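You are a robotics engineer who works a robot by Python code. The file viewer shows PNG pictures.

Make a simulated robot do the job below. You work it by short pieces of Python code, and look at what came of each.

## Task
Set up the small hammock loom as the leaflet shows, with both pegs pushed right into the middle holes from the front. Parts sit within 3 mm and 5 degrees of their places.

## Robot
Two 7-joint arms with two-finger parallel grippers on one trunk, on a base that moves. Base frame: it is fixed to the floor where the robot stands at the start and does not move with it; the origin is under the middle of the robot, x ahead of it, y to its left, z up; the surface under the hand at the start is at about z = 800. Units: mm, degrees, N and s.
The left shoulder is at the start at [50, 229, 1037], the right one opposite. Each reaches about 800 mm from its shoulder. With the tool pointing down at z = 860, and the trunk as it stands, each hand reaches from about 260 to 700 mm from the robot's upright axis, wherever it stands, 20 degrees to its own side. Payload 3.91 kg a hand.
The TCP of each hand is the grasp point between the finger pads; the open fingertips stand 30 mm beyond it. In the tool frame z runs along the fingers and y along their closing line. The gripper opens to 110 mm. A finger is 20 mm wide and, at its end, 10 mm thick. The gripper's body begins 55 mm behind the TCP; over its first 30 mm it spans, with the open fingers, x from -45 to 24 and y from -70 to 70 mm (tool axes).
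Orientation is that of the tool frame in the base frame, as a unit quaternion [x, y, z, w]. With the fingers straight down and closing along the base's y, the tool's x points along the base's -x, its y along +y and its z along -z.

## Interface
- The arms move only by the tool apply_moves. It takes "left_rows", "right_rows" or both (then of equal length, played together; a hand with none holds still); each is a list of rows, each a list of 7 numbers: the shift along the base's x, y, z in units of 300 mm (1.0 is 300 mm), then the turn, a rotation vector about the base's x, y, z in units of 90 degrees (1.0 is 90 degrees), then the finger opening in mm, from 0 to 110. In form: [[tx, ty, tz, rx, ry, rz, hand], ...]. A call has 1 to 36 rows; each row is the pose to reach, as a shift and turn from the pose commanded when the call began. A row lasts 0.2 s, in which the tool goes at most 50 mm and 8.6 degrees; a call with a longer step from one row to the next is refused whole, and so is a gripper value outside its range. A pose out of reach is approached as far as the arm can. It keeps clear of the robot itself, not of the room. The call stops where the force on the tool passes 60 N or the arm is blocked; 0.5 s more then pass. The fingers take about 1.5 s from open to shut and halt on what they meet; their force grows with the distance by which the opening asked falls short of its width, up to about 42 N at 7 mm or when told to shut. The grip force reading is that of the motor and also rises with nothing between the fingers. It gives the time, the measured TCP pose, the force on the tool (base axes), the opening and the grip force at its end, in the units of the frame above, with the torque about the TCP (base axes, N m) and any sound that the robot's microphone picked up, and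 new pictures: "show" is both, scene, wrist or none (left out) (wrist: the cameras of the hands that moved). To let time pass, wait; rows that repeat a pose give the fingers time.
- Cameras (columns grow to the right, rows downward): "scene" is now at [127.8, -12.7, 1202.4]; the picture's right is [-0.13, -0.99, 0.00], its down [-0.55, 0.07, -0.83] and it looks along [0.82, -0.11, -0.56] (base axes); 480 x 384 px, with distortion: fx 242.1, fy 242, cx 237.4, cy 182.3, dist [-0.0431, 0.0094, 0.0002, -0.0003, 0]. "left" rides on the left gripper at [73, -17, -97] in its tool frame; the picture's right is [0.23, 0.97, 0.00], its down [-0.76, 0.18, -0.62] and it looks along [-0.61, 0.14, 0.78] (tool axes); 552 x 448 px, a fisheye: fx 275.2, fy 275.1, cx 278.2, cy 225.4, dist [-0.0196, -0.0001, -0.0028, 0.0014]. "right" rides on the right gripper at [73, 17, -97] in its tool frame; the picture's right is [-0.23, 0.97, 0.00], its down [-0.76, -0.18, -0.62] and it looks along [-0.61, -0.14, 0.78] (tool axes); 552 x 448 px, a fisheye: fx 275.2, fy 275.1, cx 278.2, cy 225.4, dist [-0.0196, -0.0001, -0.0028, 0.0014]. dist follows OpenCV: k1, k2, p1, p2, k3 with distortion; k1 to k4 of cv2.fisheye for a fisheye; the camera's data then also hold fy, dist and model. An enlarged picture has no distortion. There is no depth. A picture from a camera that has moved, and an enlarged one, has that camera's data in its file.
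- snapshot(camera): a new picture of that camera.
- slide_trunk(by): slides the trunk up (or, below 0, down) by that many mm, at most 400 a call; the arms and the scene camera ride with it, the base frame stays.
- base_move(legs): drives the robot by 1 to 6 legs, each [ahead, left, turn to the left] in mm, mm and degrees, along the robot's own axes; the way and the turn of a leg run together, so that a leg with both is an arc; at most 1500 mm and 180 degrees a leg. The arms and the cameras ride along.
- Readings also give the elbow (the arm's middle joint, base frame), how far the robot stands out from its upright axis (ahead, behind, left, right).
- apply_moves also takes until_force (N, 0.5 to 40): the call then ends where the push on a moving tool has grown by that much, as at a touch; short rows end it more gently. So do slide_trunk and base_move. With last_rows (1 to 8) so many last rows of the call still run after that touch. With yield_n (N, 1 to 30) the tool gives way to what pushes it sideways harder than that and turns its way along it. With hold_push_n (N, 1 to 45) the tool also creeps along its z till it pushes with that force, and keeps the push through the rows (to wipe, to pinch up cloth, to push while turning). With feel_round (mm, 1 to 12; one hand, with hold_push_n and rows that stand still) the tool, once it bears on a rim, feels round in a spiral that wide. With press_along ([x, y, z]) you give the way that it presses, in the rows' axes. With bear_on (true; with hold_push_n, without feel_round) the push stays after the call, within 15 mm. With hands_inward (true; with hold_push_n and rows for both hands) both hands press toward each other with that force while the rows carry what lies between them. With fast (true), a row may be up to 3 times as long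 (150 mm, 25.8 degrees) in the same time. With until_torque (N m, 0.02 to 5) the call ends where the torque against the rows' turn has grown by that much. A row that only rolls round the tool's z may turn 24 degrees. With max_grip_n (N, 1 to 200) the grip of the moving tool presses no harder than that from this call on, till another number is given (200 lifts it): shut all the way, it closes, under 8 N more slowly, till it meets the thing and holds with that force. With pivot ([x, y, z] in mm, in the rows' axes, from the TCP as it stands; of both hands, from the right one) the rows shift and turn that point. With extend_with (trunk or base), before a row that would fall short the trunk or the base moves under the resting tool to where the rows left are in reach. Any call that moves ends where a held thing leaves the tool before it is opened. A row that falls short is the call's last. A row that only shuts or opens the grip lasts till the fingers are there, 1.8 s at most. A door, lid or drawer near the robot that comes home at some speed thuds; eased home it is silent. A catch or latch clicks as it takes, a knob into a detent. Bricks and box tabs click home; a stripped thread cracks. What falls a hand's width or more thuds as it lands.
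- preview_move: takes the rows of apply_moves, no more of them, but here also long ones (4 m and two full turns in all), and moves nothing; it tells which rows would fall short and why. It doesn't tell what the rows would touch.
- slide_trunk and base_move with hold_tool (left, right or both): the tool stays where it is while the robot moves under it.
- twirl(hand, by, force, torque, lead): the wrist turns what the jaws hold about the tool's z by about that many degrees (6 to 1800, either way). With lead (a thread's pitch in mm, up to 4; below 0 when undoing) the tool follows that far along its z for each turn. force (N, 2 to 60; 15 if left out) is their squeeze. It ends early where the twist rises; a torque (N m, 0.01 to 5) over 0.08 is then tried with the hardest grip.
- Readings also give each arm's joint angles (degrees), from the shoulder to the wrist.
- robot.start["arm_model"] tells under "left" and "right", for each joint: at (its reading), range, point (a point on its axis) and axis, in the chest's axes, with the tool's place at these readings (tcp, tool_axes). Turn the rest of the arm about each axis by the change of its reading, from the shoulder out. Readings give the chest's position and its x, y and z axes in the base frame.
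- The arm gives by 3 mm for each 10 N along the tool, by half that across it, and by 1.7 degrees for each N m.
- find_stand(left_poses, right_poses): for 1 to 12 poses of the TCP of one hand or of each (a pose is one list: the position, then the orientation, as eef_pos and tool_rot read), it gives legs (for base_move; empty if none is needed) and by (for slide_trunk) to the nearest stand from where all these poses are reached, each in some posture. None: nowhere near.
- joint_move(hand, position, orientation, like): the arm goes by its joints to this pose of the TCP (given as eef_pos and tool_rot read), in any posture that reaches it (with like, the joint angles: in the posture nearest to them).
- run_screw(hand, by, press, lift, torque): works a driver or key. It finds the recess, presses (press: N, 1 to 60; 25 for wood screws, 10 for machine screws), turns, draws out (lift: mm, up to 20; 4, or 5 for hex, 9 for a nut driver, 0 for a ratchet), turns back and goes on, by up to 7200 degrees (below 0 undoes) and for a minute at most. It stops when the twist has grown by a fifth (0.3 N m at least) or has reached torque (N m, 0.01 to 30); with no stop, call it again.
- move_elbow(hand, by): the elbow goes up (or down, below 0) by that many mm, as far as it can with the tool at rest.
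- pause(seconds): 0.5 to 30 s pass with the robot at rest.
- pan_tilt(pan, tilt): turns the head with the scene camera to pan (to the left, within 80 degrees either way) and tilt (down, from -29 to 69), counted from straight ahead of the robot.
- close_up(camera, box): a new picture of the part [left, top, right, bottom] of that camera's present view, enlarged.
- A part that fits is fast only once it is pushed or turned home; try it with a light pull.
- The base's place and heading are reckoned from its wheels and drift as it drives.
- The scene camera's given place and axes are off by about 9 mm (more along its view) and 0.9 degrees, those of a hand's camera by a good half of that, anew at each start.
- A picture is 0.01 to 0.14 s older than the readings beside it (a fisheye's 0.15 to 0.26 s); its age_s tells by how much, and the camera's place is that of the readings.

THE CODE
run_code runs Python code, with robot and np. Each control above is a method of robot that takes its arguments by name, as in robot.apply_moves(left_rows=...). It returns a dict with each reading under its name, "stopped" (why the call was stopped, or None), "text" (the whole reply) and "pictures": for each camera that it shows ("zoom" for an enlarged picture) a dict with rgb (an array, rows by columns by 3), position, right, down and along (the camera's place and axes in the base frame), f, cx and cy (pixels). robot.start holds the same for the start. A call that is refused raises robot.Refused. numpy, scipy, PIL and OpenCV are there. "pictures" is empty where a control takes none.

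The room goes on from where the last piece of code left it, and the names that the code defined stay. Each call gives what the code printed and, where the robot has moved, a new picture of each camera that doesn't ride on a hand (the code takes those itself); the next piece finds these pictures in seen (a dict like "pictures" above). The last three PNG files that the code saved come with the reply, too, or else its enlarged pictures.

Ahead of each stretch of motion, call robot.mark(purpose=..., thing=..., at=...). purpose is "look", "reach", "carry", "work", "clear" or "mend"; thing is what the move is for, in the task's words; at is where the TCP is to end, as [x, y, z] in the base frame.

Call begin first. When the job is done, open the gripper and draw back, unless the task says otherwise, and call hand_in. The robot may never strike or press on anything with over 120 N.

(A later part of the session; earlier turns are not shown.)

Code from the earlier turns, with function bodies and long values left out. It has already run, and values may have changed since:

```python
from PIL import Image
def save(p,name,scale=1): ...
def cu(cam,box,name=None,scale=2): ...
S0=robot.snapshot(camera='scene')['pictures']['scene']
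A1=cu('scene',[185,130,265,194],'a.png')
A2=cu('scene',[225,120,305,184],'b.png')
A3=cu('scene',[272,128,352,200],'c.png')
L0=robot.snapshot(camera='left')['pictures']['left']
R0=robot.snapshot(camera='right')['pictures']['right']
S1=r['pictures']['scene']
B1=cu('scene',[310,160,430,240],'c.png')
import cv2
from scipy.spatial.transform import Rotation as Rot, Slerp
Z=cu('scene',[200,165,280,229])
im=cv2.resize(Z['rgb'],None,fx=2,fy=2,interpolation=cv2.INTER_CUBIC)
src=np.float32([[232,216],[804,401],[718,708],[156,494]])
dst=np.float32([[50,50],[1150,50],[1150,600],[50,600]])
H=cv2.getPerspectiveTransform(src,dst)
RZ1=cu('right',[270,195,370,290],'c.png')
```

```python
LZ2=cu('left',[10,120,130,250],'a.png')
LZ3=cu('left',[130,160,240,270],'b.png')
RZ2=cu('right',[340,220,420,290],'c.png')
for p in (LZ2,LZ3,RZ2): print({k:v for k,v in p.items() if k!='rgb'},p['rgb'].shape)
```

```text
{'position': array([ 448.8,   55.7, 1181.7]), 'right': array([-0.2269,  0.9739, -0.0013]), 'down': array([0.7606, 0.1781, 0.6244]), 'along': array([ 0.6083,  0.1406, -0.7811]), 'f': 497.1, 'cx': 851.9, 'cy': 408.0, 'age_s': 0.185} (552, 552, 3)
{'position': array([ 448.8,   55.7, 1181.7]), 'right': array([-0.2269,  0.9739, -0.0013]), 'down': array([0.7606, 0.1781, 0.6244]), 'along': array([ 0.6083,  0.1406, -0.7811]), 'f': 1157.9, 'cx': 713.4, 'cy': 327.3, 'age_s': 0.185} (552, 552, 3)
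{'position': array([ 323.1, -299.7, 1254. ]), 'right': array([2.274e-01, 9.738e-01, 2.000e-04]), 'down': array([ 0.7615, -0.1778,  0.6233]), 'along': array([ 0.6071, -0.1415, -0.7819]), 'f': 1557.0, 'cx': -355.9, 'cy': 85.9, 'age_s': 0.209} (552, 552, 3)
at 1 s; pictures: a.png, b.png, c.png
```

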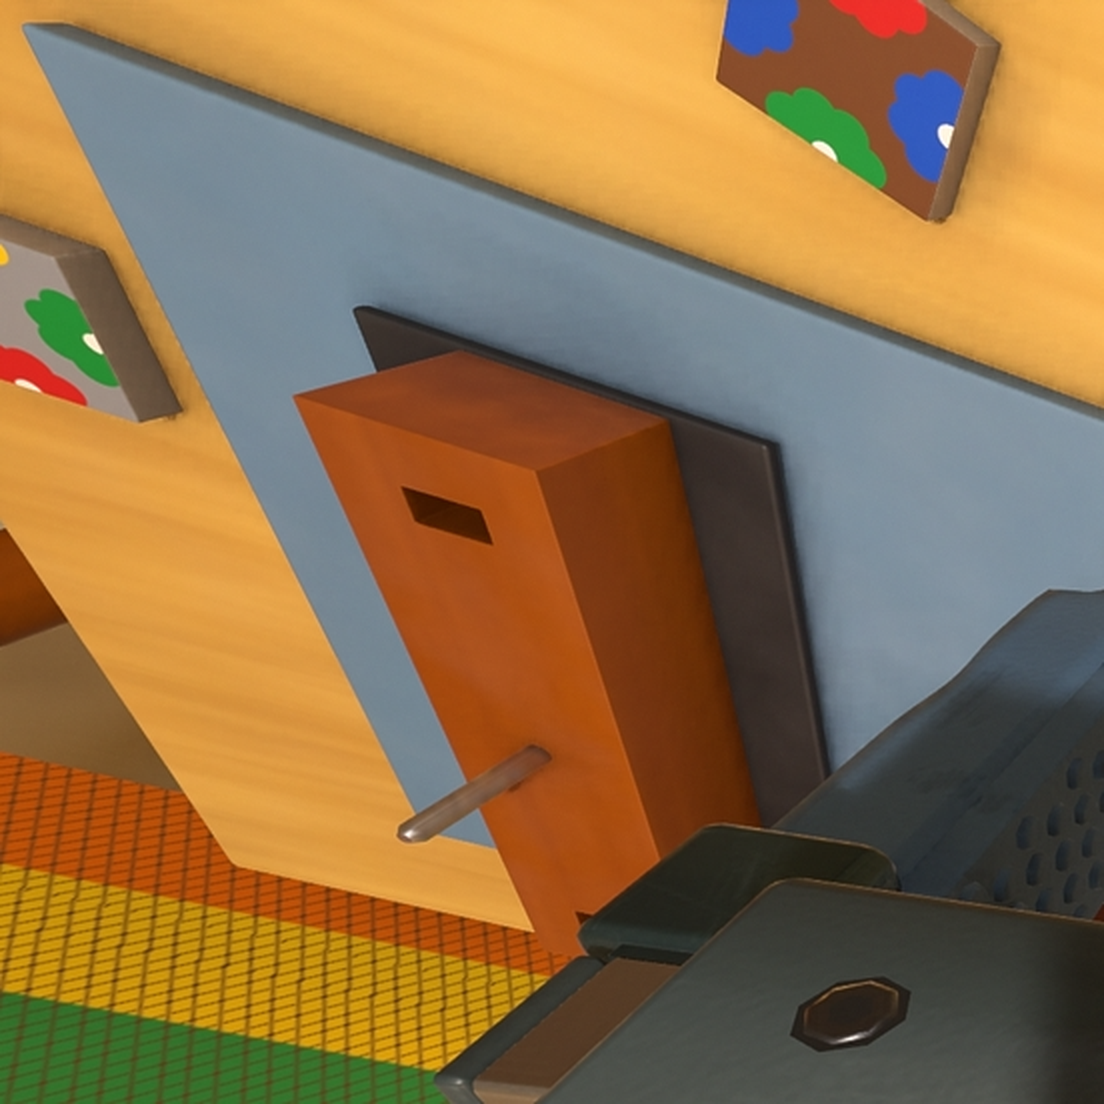

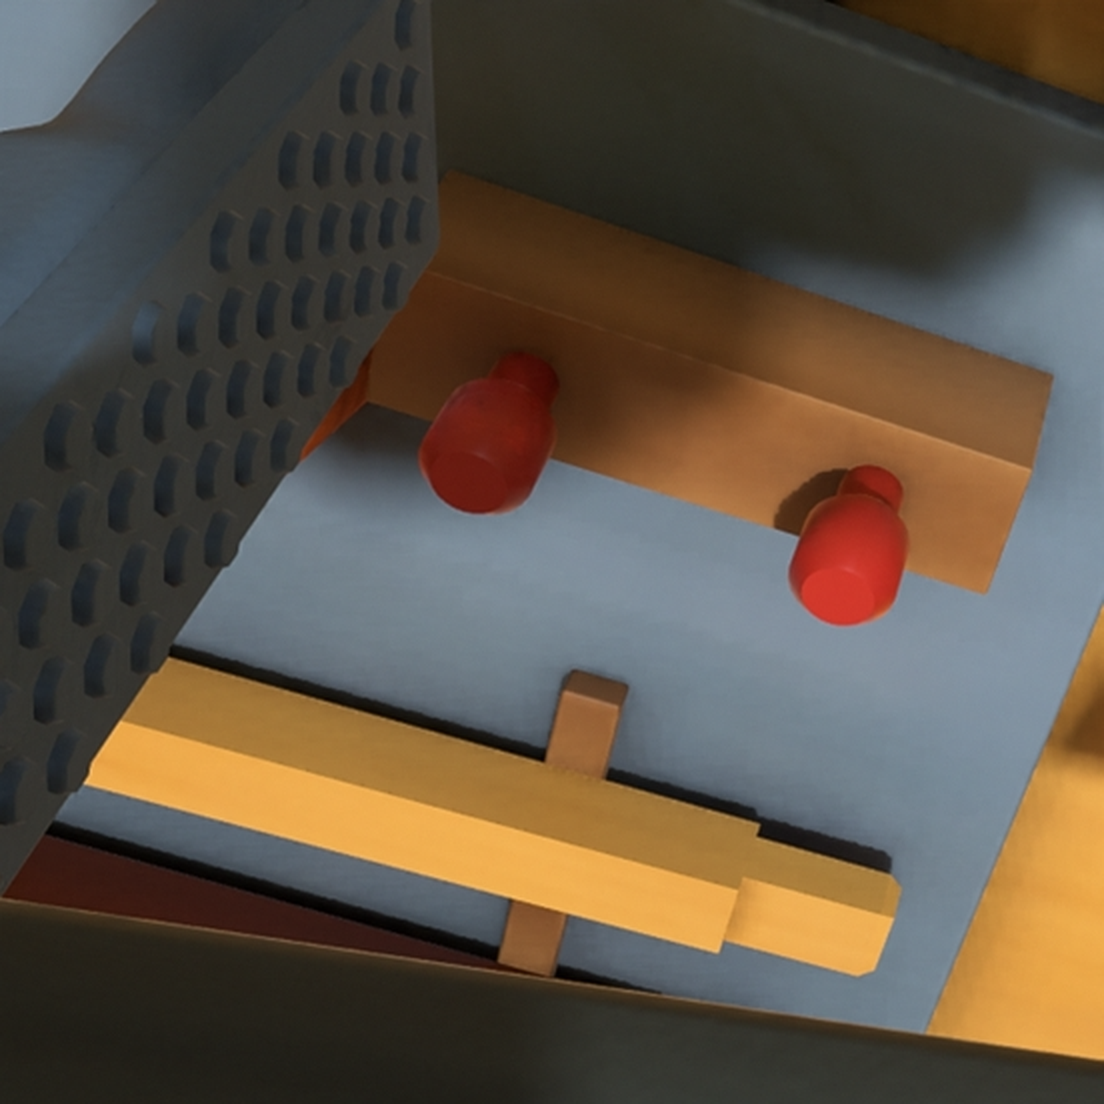

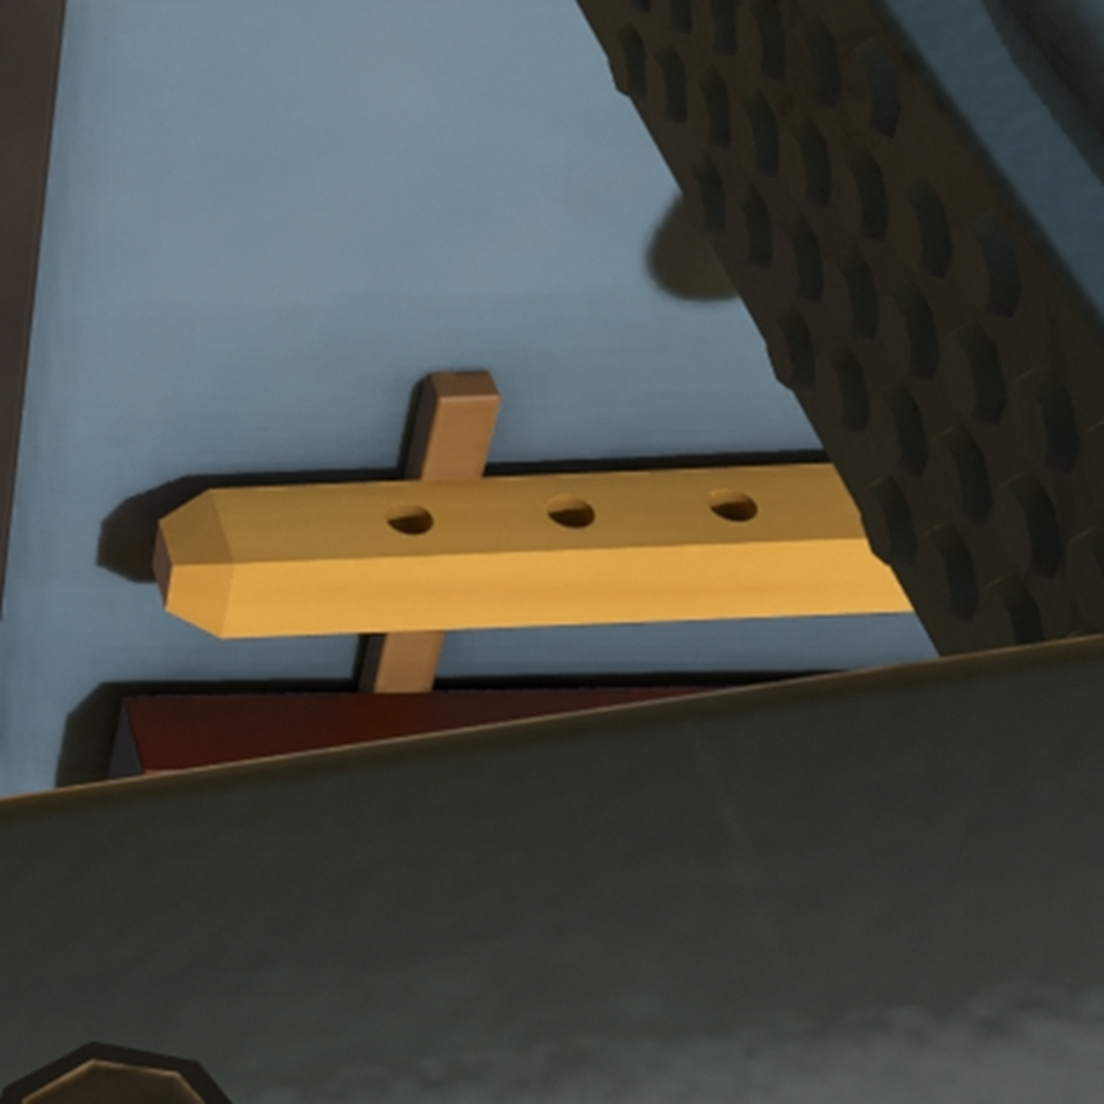

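```python
from scipy.optimize import least_squares
np.set_printoptions(precision=2,suppress=True,linewidth=160)
IM={}
def reg(name,p,cam): IM[name]=(p,cam)
for n,p,c in [('A1',A1,'scene'),('A2',A2,'scene'),('A3',A3,'scene'),('B1',B1,'scene'),('RZ1',RZ1,'right'),('RZ2',RZ2,'right'),('LZ2',LZ2,'left'),('LZ3',LZ3,'left')]: reg(n,p,c)
CAL={'scene':np.zeros(6),'left':np.zeros(6),'right':np.zeros(6)}
def campose(name,cal=None):
    p,c=IM[name]; e=(cal or CAL)[c]
    R=np.array([p['right'],p['down'],p['along']]).T
    U,_,Vt=np.linalg.svd(R); R=U@Vt
    return np.array(p['position'])+R@e[:3], R@Rot.from_rotvec(np.radians(e[3:])).as_matrix()
def proj(name,X,cal=None):
    p,c=IM[name]; o,R=campose(name,cal); q=(np.atleast_2d(X)-o)@R
    uv=np.c_[p['f']*q[:,0]/q[:,2]+p['cx'],p['f']*q[:,1]/q[:,2]+p['cy']]
    return np.squeeze((uv+0.5)*2-0.5)
def ray(name,uv,cal=None):
    p,c=IM[name]; o,R=campose(name,cal); u=(np.array(uv,float)+0.5)/2-0.5
    d=R@np.array([(u[0]-p['cx'])/p['f'],(u[1]-p['cy'])/p['f'],1]); return o,d/np.linalg.norm(d)
def onz(name,uv,z):
    o,d=ray(name,uv); return o+d*(z-o[2])/d[2]
def onplane(name,uv,P,n):
    o,d=ray(name,uv); return o+d*((np.array(P)-o)@n)/(d@n)
def tri(obs):
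    A=np.zeros((3,3));b=np.zeros(3)
    for n,uv in obs.items():
        o,d=ray(n,uv); M=np.eye(3)-np.outer(d,d); A+=M;b+=M@o
    return np.linalg.solve(A,b)
OBS={
'TNL':{'A3':(475,461),'RZ1':(688,356),'LZ2':(537,471)},
'TNR':{'A3':(718,465),'RZ1':(336,373),'LZ2':(294,397)},
'BNL':{'A3':(444,631),'RZ1':(644,184),'LZ2':(668,420)},
'BNR':{'A3':(678,636),'RZ1':(318,201),'LZ2':(459,350)},
'm1nl':{'A3':(533,419),'RZ1':(569,459),'LZ2':(483,512)},
'm1nr':{'A3':(616,420),'RZ1':(448,465),'LZ2':(401,486)},
'm1fl':{'A3':(523,394),'RZ1':(566,514),'LZ2':(493,546)},
'm1fr':{'A3':(604,395),'RZ1':(448,520),'LZ2':(414,520)},
'pintop':{'A3':(512,72),'LZ2':(404,833)},
'p1s_tn':{'A1':(277,336),'LZ3':(739,888),'B1':(208,263)},
'p1s_tf':{'A1':(286,298),'LZ3':(720,952),'B1':(219,235)},
'p1s_bn':{'A1':(281,400),'LZ3':(760,824),'B1':(197,300)},
'p1h_tn':{'A2':(654,471),'RZ2':(233,563),'RZ1':(959,719),'B1':(906,435)},
'p1h_bn':{'A2':(650,538),'RZ2':(210,490),'RZ1':(936,651),'B1':(891,482)},
'p1h_tf':{'A2':(649,435),'RZ2':(222,638),'RZ1':(947,787),'B1':(907,403)},
'h1':{'A2':(518,501),'RZ2':(410,519),'B1':(775,425)},
'h2':{'A2':(404,498),'RZ2':(570,512),'B1':(675,400)},
'ph_tnl':{'A1':(85,577),'LZ3':(1031,469),'B1':(53,385)},
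'ph_tfl':{'A1':(108,510),'LZ3':(987,593),'B1':(77,345)},
'ph_bnl':{'A1':(97,692),'LZ3':(1053,376),'B1':(39,457)},
'ph_bnr':{'A1':(572,702),'LZ3':(451,171),'B1':(377,561)},
'pegL':{'A1':(193,425),'LZ3':(838,597)},
'pegR':{'A1':(462,431),'LZ3':(468,484)},
'railL':{'A1':(399,444),'LZ3':(620,706)},
'railR1':{'A2':(455,575),'RZ2':(499,393)},
'railR2':{'A2':(501,576),'RZ2':(438,396)},
}
LEVEL=[['TNL','TNR','m1nl','m1nr','m1fl','m1fr'],['p1s_tn','p1s_tf','p1h_tn','p1h_tf'],['p1s_bn','p1h_bn','railL','railR1','railR2'],['pegL','pegR'],['ph_bnl','ph_bnr']]
SIG={'scene':np.array([5,5,8,.6,.6,.6]),'left':np.array([3,3,4,.35,.35,.35]),'right':np.array([3,3,4,.35,.35,.35])}
def bundle(verbose=True):
    global CAL,PT
    names=list(OBS); cams=list(CAL)
    x0=np.r_[np.concatenate([CAL[c] for c in cams]),np.concatenate([tri(OBS[n]) for n in names])]
    def un(x): return {c:x[6*i:6*i+6] for i,c in enumerate(cams)},{n:x[6*len(cams)+3*i:][:3] for i,n in enumerate(names)}
    def res(x):
        cal,P=un(x); r=[cal[c]/SIG[c] for c in cams]
        for n in names:
            for im,uv in OBS[n].items(): r.append((proj(im,P[n],cal)-uv)/1.5)
        for g in LEVEL:
            z=np.array([P[n][2] for n in g]); r.append((z-z.mean())/0.2)
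        return np.concatenate(r)
    s=least_squares(res,x0,loss='soft_l1'); CAL,PT=un(s.x)
    if verbose:
        print(CAL)
        for n in names: print(n,PT[n],np.array([np.linalg.norm(proj(im,PT[n])-uv) for im,uv in OBS[n].items()]))
bundle()
zt=PT['TNL'][2]
for uv in [(305,64),(490,67),(377,89),(441,90),(448,106),(383,105),(484,234)]: print(uv,onz('A3',uv,zt))
```

```text
{'scene': array([-5.27,  4.72,  2.14,  0.06,  0.06,  0.14]), 'left': array([ 0.63,  1.24, -1.01, -0.18,  0.41,  0.38]), 'right': array([ 1.67,  0.65, -0.17,  0.45, -0.38,  0.07])}
TNL [ 638.18 -270.25  871.67] [0.65 0.52 0.79]
TNR [ 628.47 -328.86  871.64] [0.95 1.58 1.06]
BNL [ 637.99 -270.29  820.78] [1.52 0.46 0.64]
BNR [ 628.12 -329.13  820.62] [1.71 0.54 0.51]
m1nl [ 656.36 -292.87  871.66] [0.68 0.47 0.75]
m1nr [ 652.82 -313.55  871.68] [1.12 0.56 0.33]
m1fl [ 668.69 -295.22  871.76] [0.25 0.67 1.31]
m1fr [ 665.13 -315.69  871.78] [0.58 0.98 2.07]
pintop [ 755.58 -318.76  922.8 ] [0.33 0.32]
p1s_tn [809.02  -2.98 839.37] [0.12 0.62 5.45]
p1s_tf [829.38  -6.07 839.42] [1.63 0.58 0.75]
p1s_bn [809.51  -2.78 819.74] [0.58 0.47 0.33]
p1h_tn [ 771.5  -224.37  839.31] [0.2  1.87 0.33 3.48]
p1h_bn [ 771.05 -224.72  819.8 ] [1.46 1.41 1.04 2.73]
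p1h_tf [ 791.17 -227.9   839.48] [2.15 0.84 1.03 1.5 ]
h1 [ 777.31 -189.87  829.9 ] [0.87 0.12 0.73]
h2 [ 782.26 -160.45  829.98] [0.63 0.1  0.66]
ph_tnl [687.71  43.33 845.13] [0.49 0.21 1.11]
ph_tfl [717.11  38.7  844.73] [0.21 0.35 0.98]
ph_bnl [688.22  43.63 813.56] [1.26 0.62 1.38]
ph_bnr [669.76 -64.38 813.55] [1.43 0.76 2.71]
pegL [698.44  16.39 876.29] [0.7  0.32]
pegR [688.42 -42.85 876.24] [0.63 0.3 ]
railL [782.37 -32.36 819.72] [0.19 0.11]
railR1 [ 758.5  -170.27  819.67] [2.58 1.24]
railR2 [ 756.56 -181.52  819.69] [0.82 0.54]
(305, 64) [ 888.34 -312.08  871.67]
(490, 67) [ 877.77 -371.43  871.67]
(377, 89) [ 865.13 -328.22  871.67]
(441, 90) [ 861.59 -348.35  871.67]
(448, 106) [ 848.95 -345.75  871.67]
(383, 105) [ 852.47 -325.56  871.67]
(484, 234) [ 759.3  -321.43  871.67]
at 1 s; pictures: none, as the robot has not moved
```

```python
yaw=np.radians(-9.5); U=np.array([np.cos(yaw),np.sin(yaw),0]); V=np.array([-np.sin(yaw),np.cos(yaw),0]); EZ=np.array([0,0,1.])
def uv(P): return np.array([P@U,P@V,P[2]])
for n in PT: print(n,uv(PT[n]))
print('far post')
for im,p in [('A1',(319,153)),('A1',(326,126)),('A2',(602,289)),('A2',(597,261))]: print(uv(onz(im,p,839.4)))
print('bar bottom',uv(onz('A1',(245,286),819.7)),uv(onz('A2',(667,434),819.7)))
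P=onz('A1',(245,286),819.7); t=onplane('A1',(240,223),P,U); print(uv(t))
for im,p in [('A1',(261,170)),('A1',(314,182)),('A1',(389,184)),('A1',(380,216)),('A1',(303,213)),('A2',(672,373)),('A2',(663,319)),('A2',(528,325)),('A2',(604,327)),('A2',(608,360)),('A2',(529,358))]: print(uv(onz(im,p,t[2])))
print('cone')
a=onz('A1',(598,620),813.5); b=onz('A1',(811,620),813.5); c=onz('A1',(703,670),813.5); print(uv(a),uv(b),uv(c))
cc=(a+b)/2
for p in [(708,314),(647,314),(772,314),(686,314),(732,314)]: print(uv(onplane('A1',p,cc,U)))
print('tenon end',uv(onplane('A1',(159,348),PT['p1s_tn'],U)),'tip',uv(onplane('A2',(690,480),PT['p1s_tn']+4*U,U)))
def rawray(p,px):
    K=np.array([[p['f'],0,p['cx']],[0,p['fy'],p['cy']],[0,0,1]]); pts=np.array([[px]],float)
    q=(cv2.fisheye.undistortPoints(pts,K,np.array(p['dist'])) if p['model']=='fisheye' else cv2.undistortPoints(pts,K,np.array(p['dist'])))[0,0]
    d=q[0]*p['right']+q[1]*p['down']+p['along']; return p['position'],d/np.linalg.norm(d)
def rawz(p,px,z):
    o,d=rawray(p,px); return o+d*(z-o[2])/d[2]
for n,px in [('edge R',(458,262)),('edge mid',(200,254)),('edge L',(0,248)),('far R',(357,142)),('leaflet R',(146,232)),('mat nr',(372,204)),('mat nl',(181,199))]: print(n,rawz(S0,px,805),uv(rawz(S0,px,805)))
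o1,d1=rawray(S0,(145,97)); 
for z in (950,1000,1050): print(z,rawz(S0,(145,97),z))
print(rawz(S1,(143,189),805),rawz(S1,(263,239),805))
```

```text
TNL [ 674.03 -161.21  871.67]
TNR [ 674.13 -220.62  871.64]
BNL [ 673.85 -161.28  820.78]
BNR [ 673.83 -220.95  820.62]
m1nl [ 695.7  -180.52  871.66]
m1nr [ 695.62 -201.51  871.68]
m1fl [ 708.24 -180.81  871.76]
m1fr [ 708.12 -201.58  871.78]
pintop [ 797.83 -189.68  922.8 ]
p1s_tn [798.42 130.59 839.37]
p1s_tf [819.01 130.91 839.42]
p1s_bn [798.87 130.87 819.74]
p1h_tn [797.95 -93.96 839.31]
p1h_bn [797.57 -94.38 819.8 ]
p1h_tf [817.93 -94.19 839.48]
h1 [797.98 -58.98 829.9 ]
h2 [798.02 -29.14 829.98]
ph_tnl [671.13 156.24 845.13]
ph_tfl [700.89 156.52 844.73]
ph_bnl [671.58 156.62 813.56]
ph_bnr [671.2   47.05 813.55]
pegL [686.16 131.44 876.29]
pegR [686.06  71.36 876.24]
railL [776.98  97.21 819.72]
railR1 [776.2  -42.75 819.67]
railR2 [776.15 -54.16 819.69]
far post
[913.09 133.85 839.4 ]
[932.53 134.17 839.4 ]
[910.21 -91.04 839.4 ]
[930.05 -91.43 839.4 ]
bar bottom [865.16 150.3  819.7 ] [ 856.91 -105.9   819.7 ]
[865.16 150.22 839.49]
[900.51 149.29 839.49]
[892.83 132.77 839.49]
[892.18 110.91 839.49]
[870.94 111.24 839.49]
[872.18 133.3  839.49]
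[ 855.29 -105.16  839.49]
[ 890.09 -106.58  839.49]
[884.84 -67.52 839.49]
[884.22 -89.13 839.49]
[862.88 -88.21 839.49]
[863.44 -66.23 839.49]
cone
[705.29  42.29 813.5 ] [706.99  -8.78 813.5 ] [684.97  16.81 813.5 ]
[706.14  17.04 895.78]
[706.14  30.71 895.55]
[706.14   2.71 896.02]
[706.14  21.97 895.7 ]
[706.14  11.66 895.87]
tenon end [798.42 162.15 835.23] tip [ 802.42 -104.29  834.46]
edge R [ 372.08 -494.85  805.  ] [ 448.65 -426.65  805.  ]
edge mid [464.28  21.3  805.  ] [454.4   97.64 805.  ]
edge L [529.98 451.16 805.  ] [448.25 532.44 805.  ]
far R [ 943.49 -599.64  805.  ] [1029.52 -435.69  805.  ]
leaflet R [542.17 143.23 805.  ] [511.09 230.75 805.  ]
mat nr [ 569.83 -427.36  805.  ] [ 632.55 -327.45  805.  ]
mat nl [656.54  71.65 805.  ] [635.71 179.03 805.  ]
950 [1168.55  231.43  950.  ]
1000 [ 962.38  183.07 1000.  ]
1050 [ 756.21  134.71 1050.  ]
[620.63 563.17 805.  ] [545.25 141.37 805.  ]
at 1 s; pictures: none, as the robot has not moved
```

```python
for n,px in [('cab far',(124,211)),('cab mid',(90,104)),('cab near',(72,12)),('foot',(185,168)),('wall',(150,224)),('own base',(322,2)),('leg',(245,68))]: print(n,rawz(R0,px,0),uv(rawz(R0,px,0)))
robot.mark(purpose='look',thing='floor between robot and table',at=[521.9,72.6,1084.0])
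r=robot.pan_tilt(pan=-20,tilt=69)
S2=r['pictures']['scene']; save(S2,'a.png',2)
print(r['text'])
```

```text
cab far [  963.25 -1444.48     0.  ] [ 1188.45 -1265.68     0.  ]
cab mid [  271.41 -1308.43     0.  ] [  483.64 -1245.69     0.  ]
cab near [ -278.41 -1225.42     0.  ] [  -72.34 -1254.56     0.  ]
foot [ 809.71 -915.67    0.  ] [ 949.73 -769.47    0.  ]
wall [ 1102.08 -1309.72     0.  ] [ 1303.13 -1109.87     0.  ]
own base [171.01 -75.48   0.  ] [181.12 -46.22   0.  ]
leg [ 405.36 -467.97    0.  ] [ 477.03 -394.65    0.  ]
time_s: 2.8
left_eef_pos: [521.9, 72.6, 1084.0]
left_tool_rot: [0.0, 1.0, 0.0, 0.001]
left_wrist_force: [-0.6, 0.5, 0.3]
left_moment: [-0.01, -0.01, 0.03]
left_width: 110.0
left_finger_force: 0.2
left_joint angles: [112.1, 12.4, -81.1, 59.4, -77.4, 112.2, -128.7]
left_elbow: [336.6, 275.3, 1153.2]
right_eef_pos: [396.5, -317.7, 1157.0]
right_tool_rot: [0.0, 1.0, 0.0, 0.0]
right_wrist_force: [-0.2, 0.1, -0.5]
right_moment: [0.02, 0.02, -0.01]
right_width: 110.1
right_finger_force: 0.2
right_joint angles: [-16.3, 137.4, 39.3, 86.2, -44.6, 103.9, -154.4]
right_elbow: [131.9, -432.1, 1260.1]
trunk travel left (down, up): [-257.0, 246.0]
robot x, y, heading: [1.8, -0.4, -0.3]
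stands out: [569.0, 295.0, 344.0, 503.0]
chest position: [0.0, -0.1, 1037.3]
chest axes: [[1.0, 0.0, 0.0], [0.0, 1.0, 0.0], [0.0, 0.0, 1.0]]
head pan, tilt: [-19.9, 68.7]
at 3 s; pictures: scene, a.png
```

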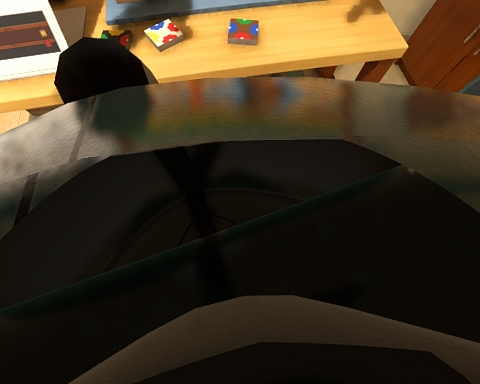

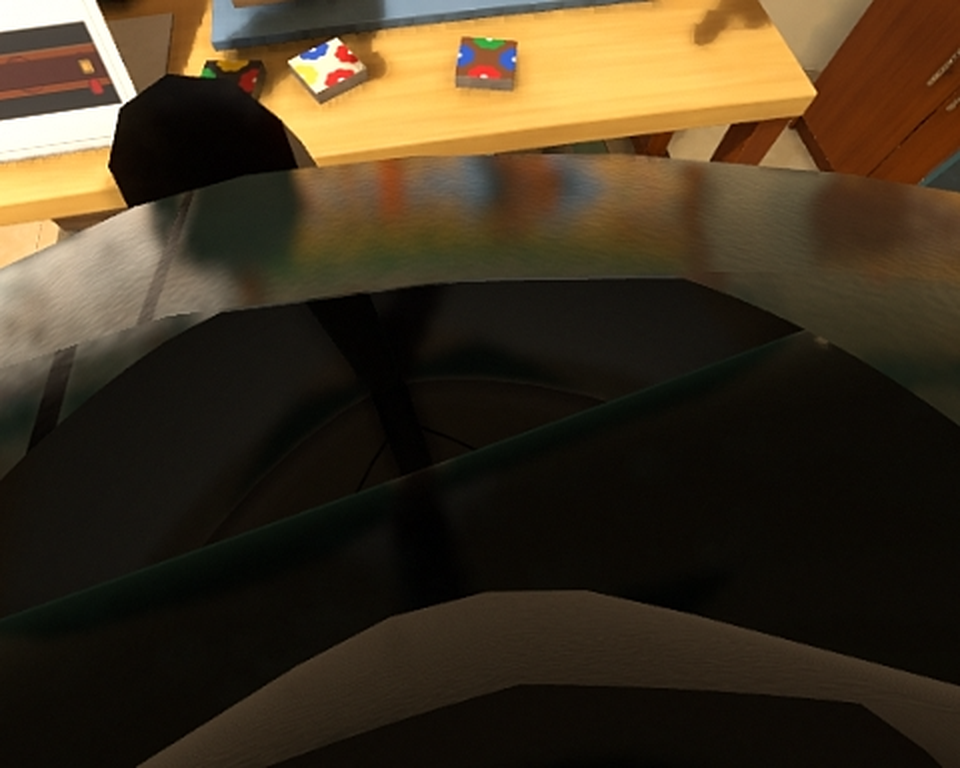

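```python
Zb=cu('right',[230,0,430,100],'a.png')
Zb2=cu('left',[100,0,400,100],'b.png')
for u in range(200,440,20):
    print(u,rawz(R0,(u,0),0)[:2],rawz(R0,(u,0),300)[:2],rawz(R0,(u,0),800)[:2])
def quat(R): return Rot.from_matrix(R).as_quat()
def W(u,v,z): return u*U+v*V+z*EZ
def frame(z,y):
    z=np.array(z,float); z/=np.linalg.norm(z); y=np.array(y,float); y=y-z*(y@z); y/=np.linalg.norm(y); return np.array([np.cross(y,z),y,z]).T
Rg=frame(-EZ+V,U)
r=robot.find_stand(right_poses=[list(W(921,-40,850))+list(quat(Rg))]); print(r['text'])
r=robot.find_stand(right_poses=[list(W(878,20,850))+list(quat(frame(-EZ,U)))]); print(r['text'])
```

```text
200 [  24.57 -571.96] [  95.99 -506.83] [ 215.02 -398.27]
220 [  57.23 -489.41] [ 120.83 -444.02] [ 226.84 -368.38]
240 [  85.41 -408.21] [ 142.28 -382.25] [ 237.05 -338.99]
260 [ 109.55 -327.6 ] [ 160.64 -320.92] [ 245.78 -309.8 ]
280 [ 129.93 -246.82] [ 176.14 -259.47] [ 253.17 -280.56]
300 [ 146.78 -165.15] [ 188.97 -197.34] [ 259.27 -250.99]
320 [160.22 -81.82] [ 199.19 -133.95] [ 264.13 -220.82]
340 [170.29   3.97] [206.84 -68.68] [ 267.78 -189.76]
360 [176.92  93.15] [211.89  -0.84] [ 270.18 -157.47]
380 [179.98 186.75] [214.22  70.37] [ 271.29 -123.59]
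400 [179.22 286.03] [213.64 145.9 ] [271.01 -87.64]
420 [174.26 392.5 ] [209.86 226.9 ] [269.21 -49.1 ]
legs: [[450.0, -825.0, 0.0], [0.0, 0.0, 90.0]]
by: 0.0
legs: [[150.0, 75.0, 0.0], [0.0, 0.0, 60.0]]
by: 0.0
at 3 s; pictures: scene, a.png, b.png
```

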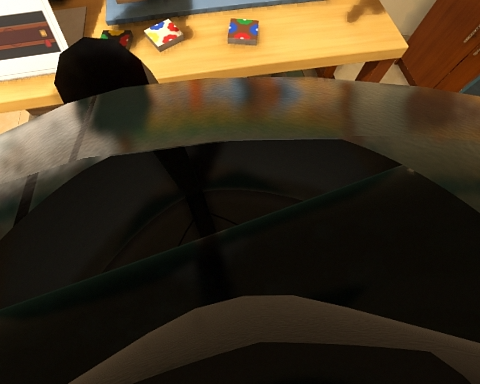

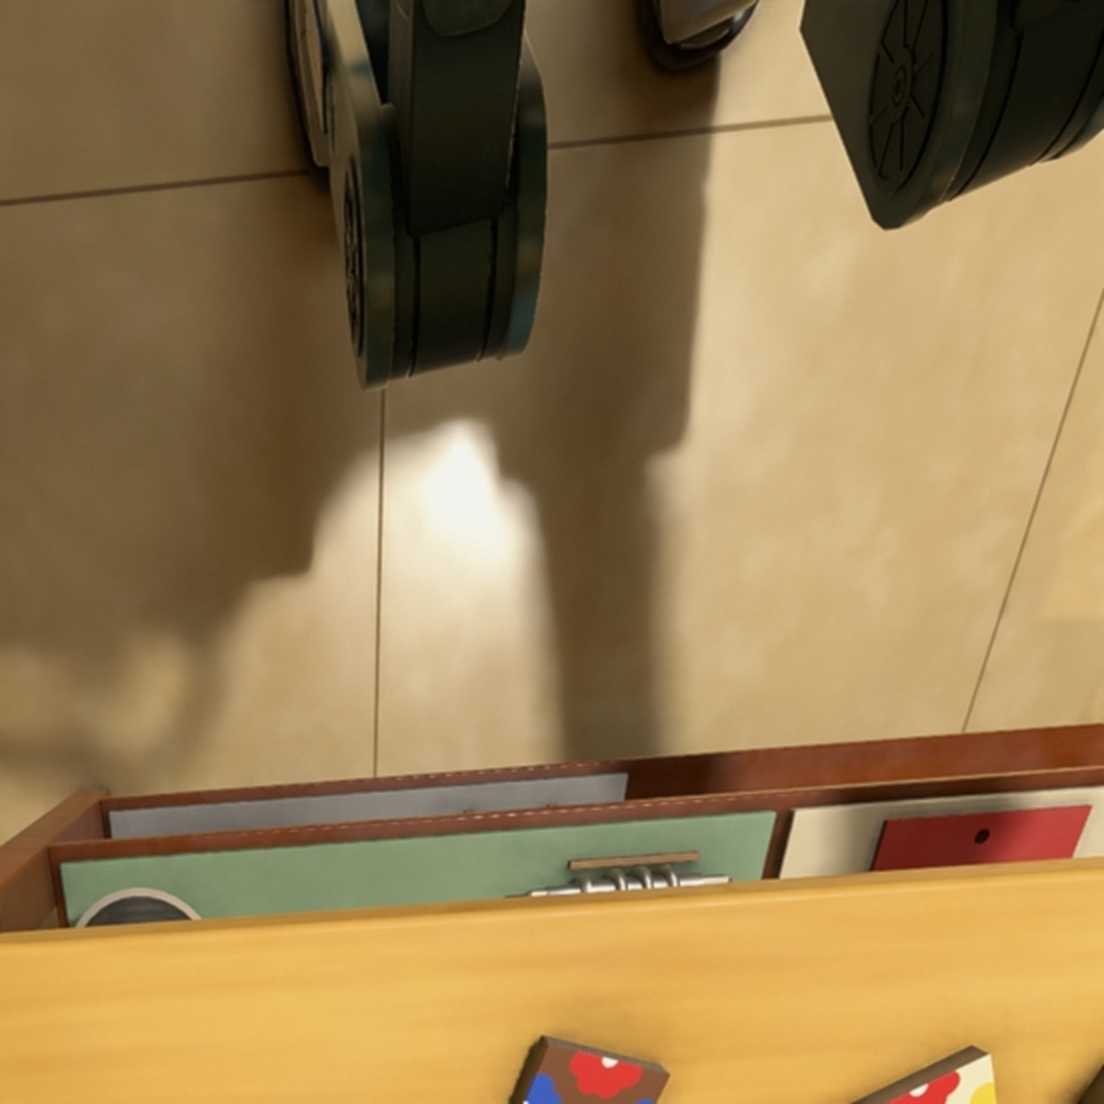

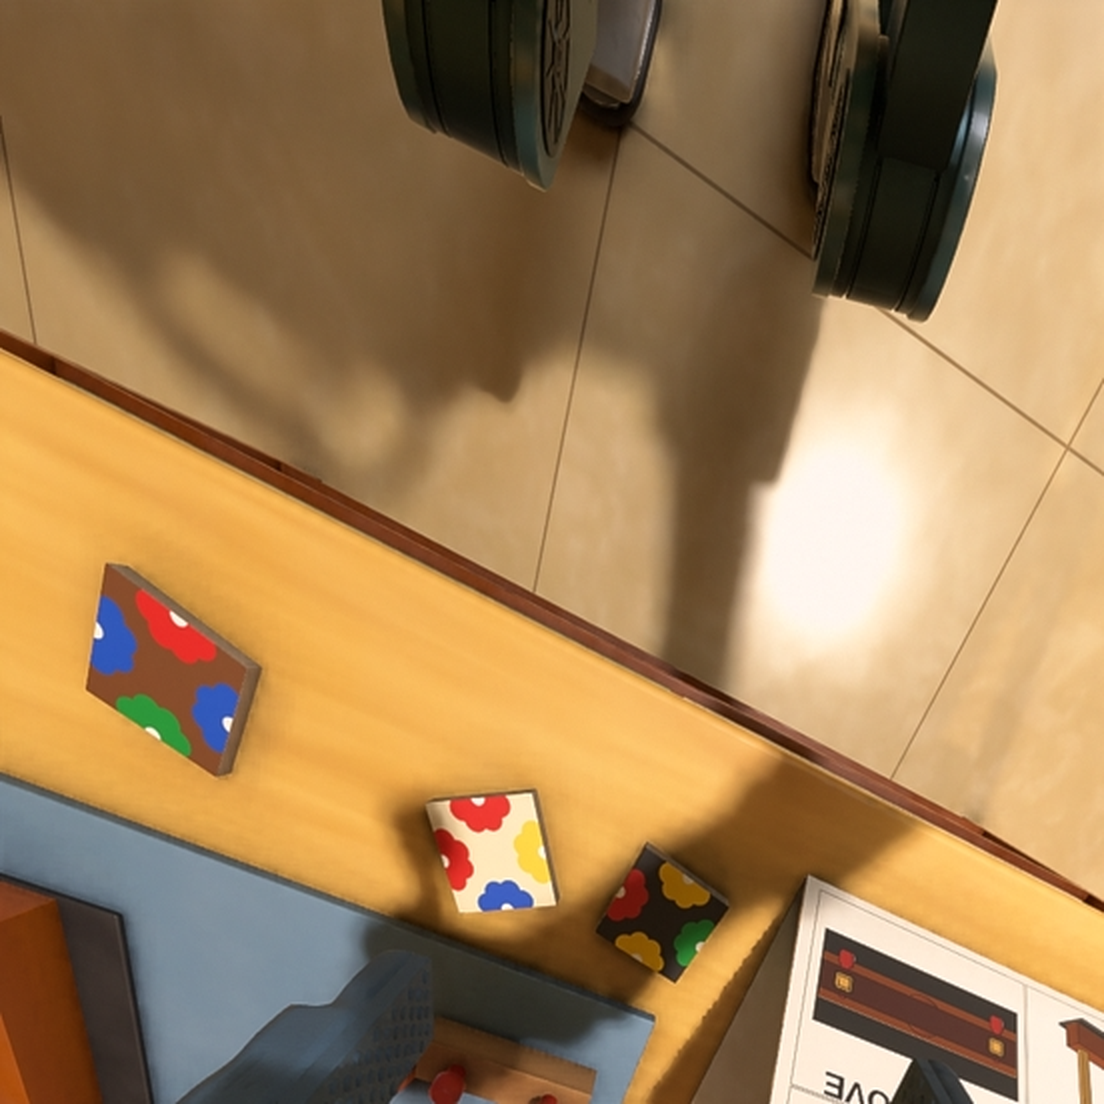

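```python
reg('Zb',Zb,'right'); reg('Zb2',Zb2,'left')
for n,o in [('Lh inner',{'Zb':(885,228),'Zb2':(815,293)}),('Rh inner',{'Zb':(525,352),'Zb2':(543,188)}),('mid',{'Zb':(690,68),'Zb2':(612,126)})]:
    P=tri(o); print(n,P,[proj(k,P)-v for k,v in o.items()])
for z in (100,150,200,250):
    print(z,onz('Zb',(370,388),z),onz('Zb',(525,352),z),onz('Zb2',(815,293),z),onz('Zb2',(925,320),z))
for z in (100,150,200,400,450,500): print(z,uv(onz('Zb',(400,778),z)),uv(onz('Zb',(1000,730),z)),uv(onz('Zb',(400,820),z)),uv(onz('Zb2',(320,480),z)))
print(uv(onz('Zb',(400,910),805)),uv(onz('Zb2',(500,592),805)),uv(onz('Zb',(105,792),0)))
for nm,h,P,R in [('farpost R vertical','right',W(921,-40,850),frame(-EZ,U)),('farpost L vertical','left',W(921,-40,850),frame(-EZ,U)),('near post R','right',W(808,-40,850),Rg),('850','right',W(850,-40,850),Rg),('870','right',W(870,-40,850),Rg),('890','right',W(890,-40,850),Rg)]:
    r=robot.find_stand(**{h+'_poses':[list(P)+list(quat(R))]}); print(nm,r['text'])
```

```text
Lh inner [214.71 103.55 391.15] [array([ 0.84, -1.9 ]), array([-0.61,  1.23])]
Rh inner [ 219.83 -102.42  410.17] [array([-0.78,  3.23]), array([ 0.69, -2.74])]
mid [178.59 -43.59 473.89] [array([-21.41,  96.02]), array([ 15.21, -79.83])]
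100 [ 170.83 -153.04  100.  ] [179.98 -29.82 100.  ] [127.7  121.25 100.  ] [117.16 244.25 100.  ]
150 [ 177.46 -159.33  150.  ] [186.21 -41.44 150.  ] [142.53 118.26 150.  ] [132.48 235.58 150.  ]
200 [ 184.09 -165.61  200.  ] [192.44 -53.06 200.  ] [157.36 115.26 200.  ] [147.8  226.91 200.  ]
250 [ 190.72 -171.9   250.  ] [198.68 -64.68 250.  ] [172.19 112.27 250.  ] [163.11 218.24 250.  ]
100 [459.05 -89.09 100.  ] [459.92 478.   100.  ] [493.99 -87.84 100.  ] [ 456.52 -342.64  100.  ]
150 [455.14 -95.65 150.  ] [455.97 446.88 150.  ] [488.56 -94.46 150.  ] [ 455.46 -320.83  150.  ]
200 [ 451.22 -102.21  200.  ] [452.02 415.76 200.  ] [ 483.13 -101.07  200.  ] [ 454.39 -299.03  200.  ]
400 [ 435.56 -128.46  400.  ] [436.2  291.27 400.  ] [ 461.42 -127.54  400.  ] [ 450.15 -211.82  400.  ]
450 [ 431.64 -135.02  450.  ] [432.25 260.15 450.  ] [ 455.99 -134.16  450.  ] [ 449.09 -190.02  450.  ]
500 [ 427.73 -141.59  500.  ] [428.3  229.03 500.  ] [ 450.56 -140.77  500.  ] [ 448.02 -168.22  500.  ]
[ 448.75 -180.02  805.  ] [447.6   41.59 805.  ] [ 457.85 -390.11    0.  ]
farpost R vertical legs: [[150.0, 75.0, 0.0], [0.0, 0.0, 60.0]]
by: 0.0
farpost L vertical legs: [[150.0, 75.0, 0.0], [0.0, 0.0, -90.0]]
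by: 0.0
near post R legs: [[150.0, 75.0, 0.0], [0.0, 0.0, 30.0]]
by: 0.0
850 legs: [[75.0, -225.0, 0.0], [0.0, 0.0, 60.0]]
by: 0.0
870 legs: [[75.0, -225.0, 0.0], [0.0, 0.0, 60.0]]
by: 0.0
890 legs: [[75.0, -225.0, 0.0], [0.0, 0.0, 60.0]]
by: 0.0
at 3 s; pictures: scene
```

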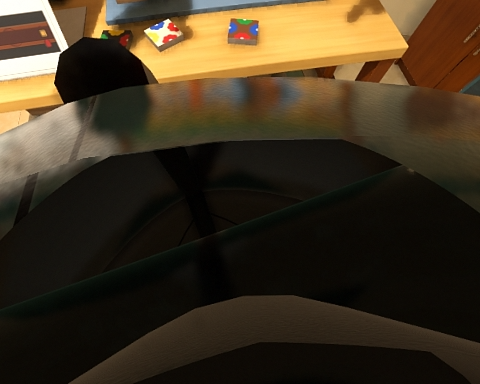

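```python
def tri2(rs):
    A=np.zeros((3,3));b=np.zeros(3)
    for o,d in rs: M=np.eye(3)-np.outer(d,d); A+=M;b+=M@o
    return np.linalg.solve(A,b)
print('leaflet TL',uv(tri2([rawray(S1,(166,97)),rawray(L0,(494,357))])))
print('leaflet BR',uv(tri2([rawray(S1,(263,239)),rawray(L0,(325,114))])),uv(tri2([rawray(R0,(505,134)),rawray(L0,(325,114))])))
print('leaflet BL',uv(rawz(S1,(143,189),805)))
print('foot',uv(rawz(L0,(272,214),805)))
o,d=rawray(S0,(145,97)); print('TR',[uv(o+d*(z-o[2])/d[2]) for z in (1050,1070,1090)])
AM=robot.start['arm_model']
def fk(h,q,allp=False):
    m=AM[h]; R=np.eye(3); t=np.zeros(3); pts=[];axs=[]
    for i in range(7):
        p=np.array(m['point'][i]); a=np.array(m['axis'][i]); a=a/np.linalg.norm(a)
        pts.append(R@p+t); axs.append(R@a)
        th=np.radians(q[i]-m['at'][i]); K=np.array([[0,-a[2],a[1]],[a[2],0,-a[0]],[-a[1],a[0],0]])
        Ri=np.eye(3)+np.sin(th)*K+(1-np.cos(th))*K@K
        t=t+R@(p-Ri@p); R=R@Ri
    P=R@np.array(m['tcp'])+t; RT=R@np.array(m['tool_axes']).T
    return (P,RT,np.array(pts),np.array(axs)) if allp else (P,RT)
for h in AM:
    for q in ([0]*7,[90,0,0,0,0,0,0],[0,90,0,0,0,0,0],[0,0,0,90,0,0,0]):
        P,RT,pts,ax=fk(h,q,True); print(h,q,P,pts[3],pts[5],RT.T.ravel())
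```

```text
leaflet TL [ 644.36  629.91 1070.29]
leaflet BR [499.82 223.62 819.81] [499.37 223.85 820.84]
leaflet BL [519.17 657.88 805.  ]
foot [692.78 225.06 805.  ]
TR [array([ 723.61,  257.67, 1050.  ]), array([ 645.46,  224.98, 1070.  ]), array([ 567.32,  192.29, 1090.  ])]
left [0, 0, 0, 0, 0, 0, 0] [  49.87  228.99 -799.99] [  69.95  229.01 -310.  ] [  49.93  228.91 -609.99] [-1. -0. -0. -0.  1.  0.  0.  0. -1.]
left [90, 0, 0, 0, 0, 0, 0] [849.99 228.99  -0.13] [360.   229.01  19.95] [659.99 228.91  -0.07] [ 0. -0. -1. -0.  1. -0.  1.  0.  0.]
left [0, 90, 0, 0, 0, 0, 0] [  49.88 1028.99   -0.01] [ 69.96 539.     0.01] [ 49.94 838.99  -0.09] [-1.  0. -0. -0. -0.  1.  0.  1.  0.]
left [0, 0, 0, 90, 0, 0, 0] [ 559.95  229.03 -330.08] [  69.95  229.01 -310.  ] [ 369.95  228.93 -330.02] [ 0. -0. -1. -0.  1. -0.  1.  0.  0.]
right [0, 0, 0, 0, 0, 0, 0] [  50.04 -228.93 -800.  ] [  69.96 -229.02 -310.02] [  50.   -228.94 -610.  ] [-1. -0.  0. -0.  1.  0. -0.  0. -1.]
right [90, 0, 0, 0, 0, 0, 0] [ 850.   -228.93    0.04] [ 360.02 -229.02   19.96] [ 660.   -228.94   -0.  ] [-0. -0. -1. -0.  1. -0.  1.  0. -0.]
right [0, 90, 0, 0, 0, 0, 0] [   50.09 -1029.      -0.07] [  69.98 -539.02    0.01] [  50.04 -839.     -0.06] [-1.  0.  0. -0.  0. -1. -0. -1. -0.]
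right [0, 0, 0, 90, 0, 0, 0] [ 559.93 -228.95 -329.94] [  69.96 -229.02 -310.02] [ 369.93 -228.95 -329.98] [-0. -0. -1. -0.  1. -0.  1.  0. -0.]
at 3 s; pictures: none, as the robot has not moved
```

```python
AX={h:np.round(fk(h,[0]*7,True)[3]) for h in AM}; print(AX)
RNG={h:np.array(AM[h]['range']) for h in AM}
def rv(a,deg): return Rot.from_rotvec(np.array(a,float)*np.radians(deg)).as_matrix()
T0=np.diag([-1.,1,-1])
import warnings; warnings.filterwarnings('ignore')
def ik_all(h,P,R,n=72):
    """P,R in chest frame; gives arrays q (m,7), elbow (m,3)"""
    S=np.array([50,229 if h=='left' else -229,0.]); Wp=P-190*R[:,2]; d=Wp-S; D=np.linalg.norm(d)
    l1=np.hypot(20,310); l2=np.hypot(20,300)
    if D>l1+l2-0.5 or D<150: return np.zeros((0,7)),np.zeros((0,3))
    q4=180-np.degrees(np.arccos((l1*l1+l2*l2-D*D)/(2*l1*l2)))+np.degrees(np.arctan2(20,310)+np.arctan2(20,300))
    a=AX[h]; R4=rv(a[3],q4); e0=np.array([20,0,-310.]); w0=e0+R4@np.array([-20,0,-300.])
    Ra=Rot.align_vectors([d/D],[w0/np.linalg.norm(w0)])[0]
    psi=np.linspace(0,2*np.pi,n,endpoint=False)
    Rs=Rot.from_rotvec(np.outer(psi,d/D))*Ra
    E=S+Rs.apply(e0)
    e=np.degrees(Rs.as_euler('YXZ')); e2=np.c_[e[:,0]+180,180-e[:,1],e[:,2]+180]
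    Rw=(Rs*Rot.from_matrix(R4)).inv()*Rot.from_matrix(R@T0.T)
    w=np.degrees(Rw.as_euler('ZYZ')); w2=np.c_[w[:,0]+180,-w[:,1],w[:,2]+180]
    s1=np.array([a[0][1],a[1][0],a[2][2]]); s2=np.array([a[4][2],a[5][1],a[6][2]])
    Q=[];EE=[]
    for ee in (e,e2):
        for ww in (w,w2):
            q=np.c_[ee*s1,np.full(n,q4),ww*s2]; q=(q+180)%360-180
            ok=np.all((q>RNG[h][:,0])&(q<RNG[h][:,1]),1); Q.append(q[ok]);EE.append(E[ok])
    return np.concatenate(Q),np.concatenate(EE)
def margin(h,Q): return np.min(np.minimum(Q-RNG[h][:,0],RNG[h][:,1]-Q),-1)
for h in AM:
    P,R=fk(h,AM[h]['at']); Q,E=ik_all(h,P,R); i=np.argmin(np.abs(Q-AM[h]['at']).sum(1)); print(Q[i],len(Q))
r=robot.preview_move(right_rows=[[0.3,0,-0.3,0,0,0,60],[0.5,0.3,-0.3,0,0,0.5,60],[1.5,0.3,-0.3,0,0,0.5,60]]); print(r)
```

```text
{'left': array([[ 0., -1.,  0.],
       [ 1.,  0., -0.],
       [ 0., -0.,  1.],
       [ 0., -1.,  0.],
       [-0., -0.,  1.],
       [ 0., -1., -0.],
       [-0., -0.,  1.]]), 'right': array([[ 0., -1.,  0.],
       [-1.,  0.,  0.],
       [-0.,  0., -1.],
       [-0., -1.,  0.],
       [ 0.,  0., -1.],
       [ 0., -1., -0.],
       [-0.,  0., -1.]])}
[ 111.27   12.22  -79.43   59.42  -78.78  113.05 -128.54] 30
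[ -16.12  137.51   38.94   86.22  -44.4   103.76 -154.5 ] 36
{'stopped': None, 'text': 'right hand would fall short: row 2, 3 (row 2: joint 1, 7 at its end (1 is at the shoulder); short by 42.0 mm and 17.0 degrees; no clear posture reaches the last pose from here; it does with the base 300.0 mm ahead and 0.0 to the left; with extend_with the robot looks for a place from which the rows are in reach)', 'right hand would fall short': 'row 2, 3 (row 2: joint 1, 7 at its end (1 is at the shoulder); short by 42.0 mm and 17.0 degrees; no clear posture reaches the last pose from here; it does with the base 300.0 mm ahead and 0.0 to the left; with extend_with the robot looks for a place from which the rows are in reach)', 'pictures': {}}
at 3 s; pictures: scene
```

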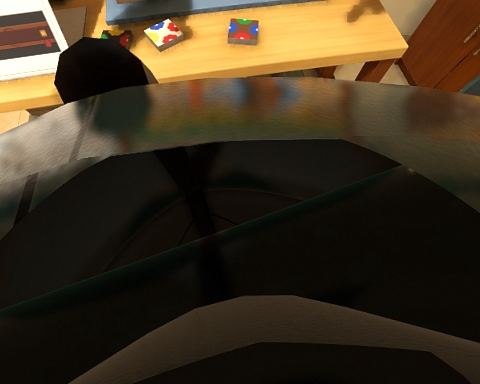

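```python
def stand_T(st):
    u0,v0,th,zc=st; return W(u0,v0,zc), rv(EZ,th-9.5)
def ik_st(h,st,P,R,n=72):
    o,Rc=stand_T(st); Q,E=ik_all(h,Rc.T@(P-o),Rc.T@R,n); return Q,(E@Rc.T+o)
def xz(x,z):
    z=np.array(z,float); z/=np.linalg.norm(z); x=np.array(x,float); x=x-z*(x@z); x/=np.linalg.norm(x); return np.array([x,np.cross(z,x),z]).T
sd=lambda a:np.sin(np.radians(a)); cd=lambda a:np.cos(np.radians(a))
def keys(al=30,be=35):
    Rp=xz(V,sd(al)*V-cd(al)*EZ); Rq=xz(-EZ,cd(al)*U-sd(al)*EZ); Rc=xz(-V,-sd(be)*V-cd(be)*EZ); Rd=xz(-V,-EZ); Ri=xz(EZ,-V)
    return [('fp',W(921,0,846),Rp),('fm',W(886,-191,1003),Rq),('np',W(808,0,846),Rp),('nm',W(686,-191,1003),Rq),('nm+',W(660,-191,1060),Rq),('c',W(706,24,877),Rc),('cp',W(802,-184,935),Rc),('g1',W(686,71,883),Rd),('i1',W(902,-144,1031),Ri),('g2',W(686,131,883),Rd),('i2',W(702,-144,1031),Ri),('b',W(878,22,848),Rd),('bp',W(802,-191,1067),xz(-U,-EZ)),('bp+',W(802,-191,1160),xz(-U,-EZ))]
out=[]
for th,u0 in [(-45,133),(-55,140),(-65,150),(-75,160)]:
  for v0 in (-200,-150,-100,-50):
    for zc in (1100,1150,1200,1250):
        st=(u0,v0,th,zc); m=[]
        for n,P,R in keys():
            Q,E=ik_st('left',st,P,R,36); ok=(E[:,2]>930)&(Q[:,1]<90) if len(Q) else []
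            m.append(margin('left',Q[ok]).max() if np.any(ok) else -1)
        out.append((min(m),st,np.round(m)))
out.sort(key=lambda t:-t[0])
for o in out[:20]: print(round(o[0]),o[1],o[2].astype(int))
F1=cu('left',[60,130,190,260],'a.png'); reg('F1',F1,'left')
F2=cu('left',[330,175,460,305],'b.png'); reg('F2',F2,'left')
```

```text
11 (133, -100, -45, 1100) [14 39 22 13 11 29 51 28 45 31 33 37 20 18]
9 (140, -50, -55, 1100) [38 34 26 10  9 30 54 22 54 25 27 40 22 20]
8 (140, -50, -55, 1150) [30 38 26 10  8 28 55 24 53 26 30 43 23 22]
4 (150, -50, -65, 1250) [27 43 36 12  4 27 47 29 46 32 37 54 27 26]
3 (133, -150, -45, 1100) [26 38 25  6  3 31 51 31 41 35 32 39 20 20]
2 (140, -100, -55, 1100) [42 34 29  4  2 34 47 24 49 29 28 39 23 21]
1 (140, -100, -55, 1200) [26 40 29  8  1 27 55 29 44 33 35 51 23 23]
0 (140, -100, -55, 1150) [37 37 28  5  0 30 53 26 47 30 31 45 23 23]
0 (150, -50, -65, 1200) [41 37 33  5  0 31 41 24 46 28 30 36 27 25]
-1 (133, -200, -45, 1100) [30 40 30 -1 -1 34 50 35 33 41 31 37 22 21]
-1 (133, -200, -45, 1150) [19 41 28  1 -1 29 55 36 30 41 38 44 22 22]
-1 (133, -200, -45, 1200) [-1 44 31  4 -1 25 60 38 17 36 42 43 22 22]
-1 (133, -200, -45, 1250) [-1 47 39  9 -1 31 64 33 -1 35 42 32 27 22]
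-1 (133, -150, -45, 1150) [-1 41 28  7  2 27 56 32 37 37 37 42 22 21]
-1 (133, -150, -45, 1200) [-1 44 33 10  3 31 60 31 27 38 42 46 27 20]
-1 (133, -150, -45, 1250) [-1 47 38 14  6 33 65 31 -1 34 47 37 32 23]
-1 (133, -100, -45, 1150) [-1 41 24 14 10 32 56 26 40 33 36 40 22 18]
-1 (133, -100, -45, 1200) [-1 44 29 14 10 33 60 27 31 32 40 45 26 21]
-1 (133, -100, -45, 1250) [-1 47 34 21 13 38 65 29 -1 32 46 38 31 22]
-1 (133, -50, -45, 1100) [-1 37 22 18 14 33 51 22 44 29 33 37 19 13]
at 3 s; pictures: a.png, b.png
```

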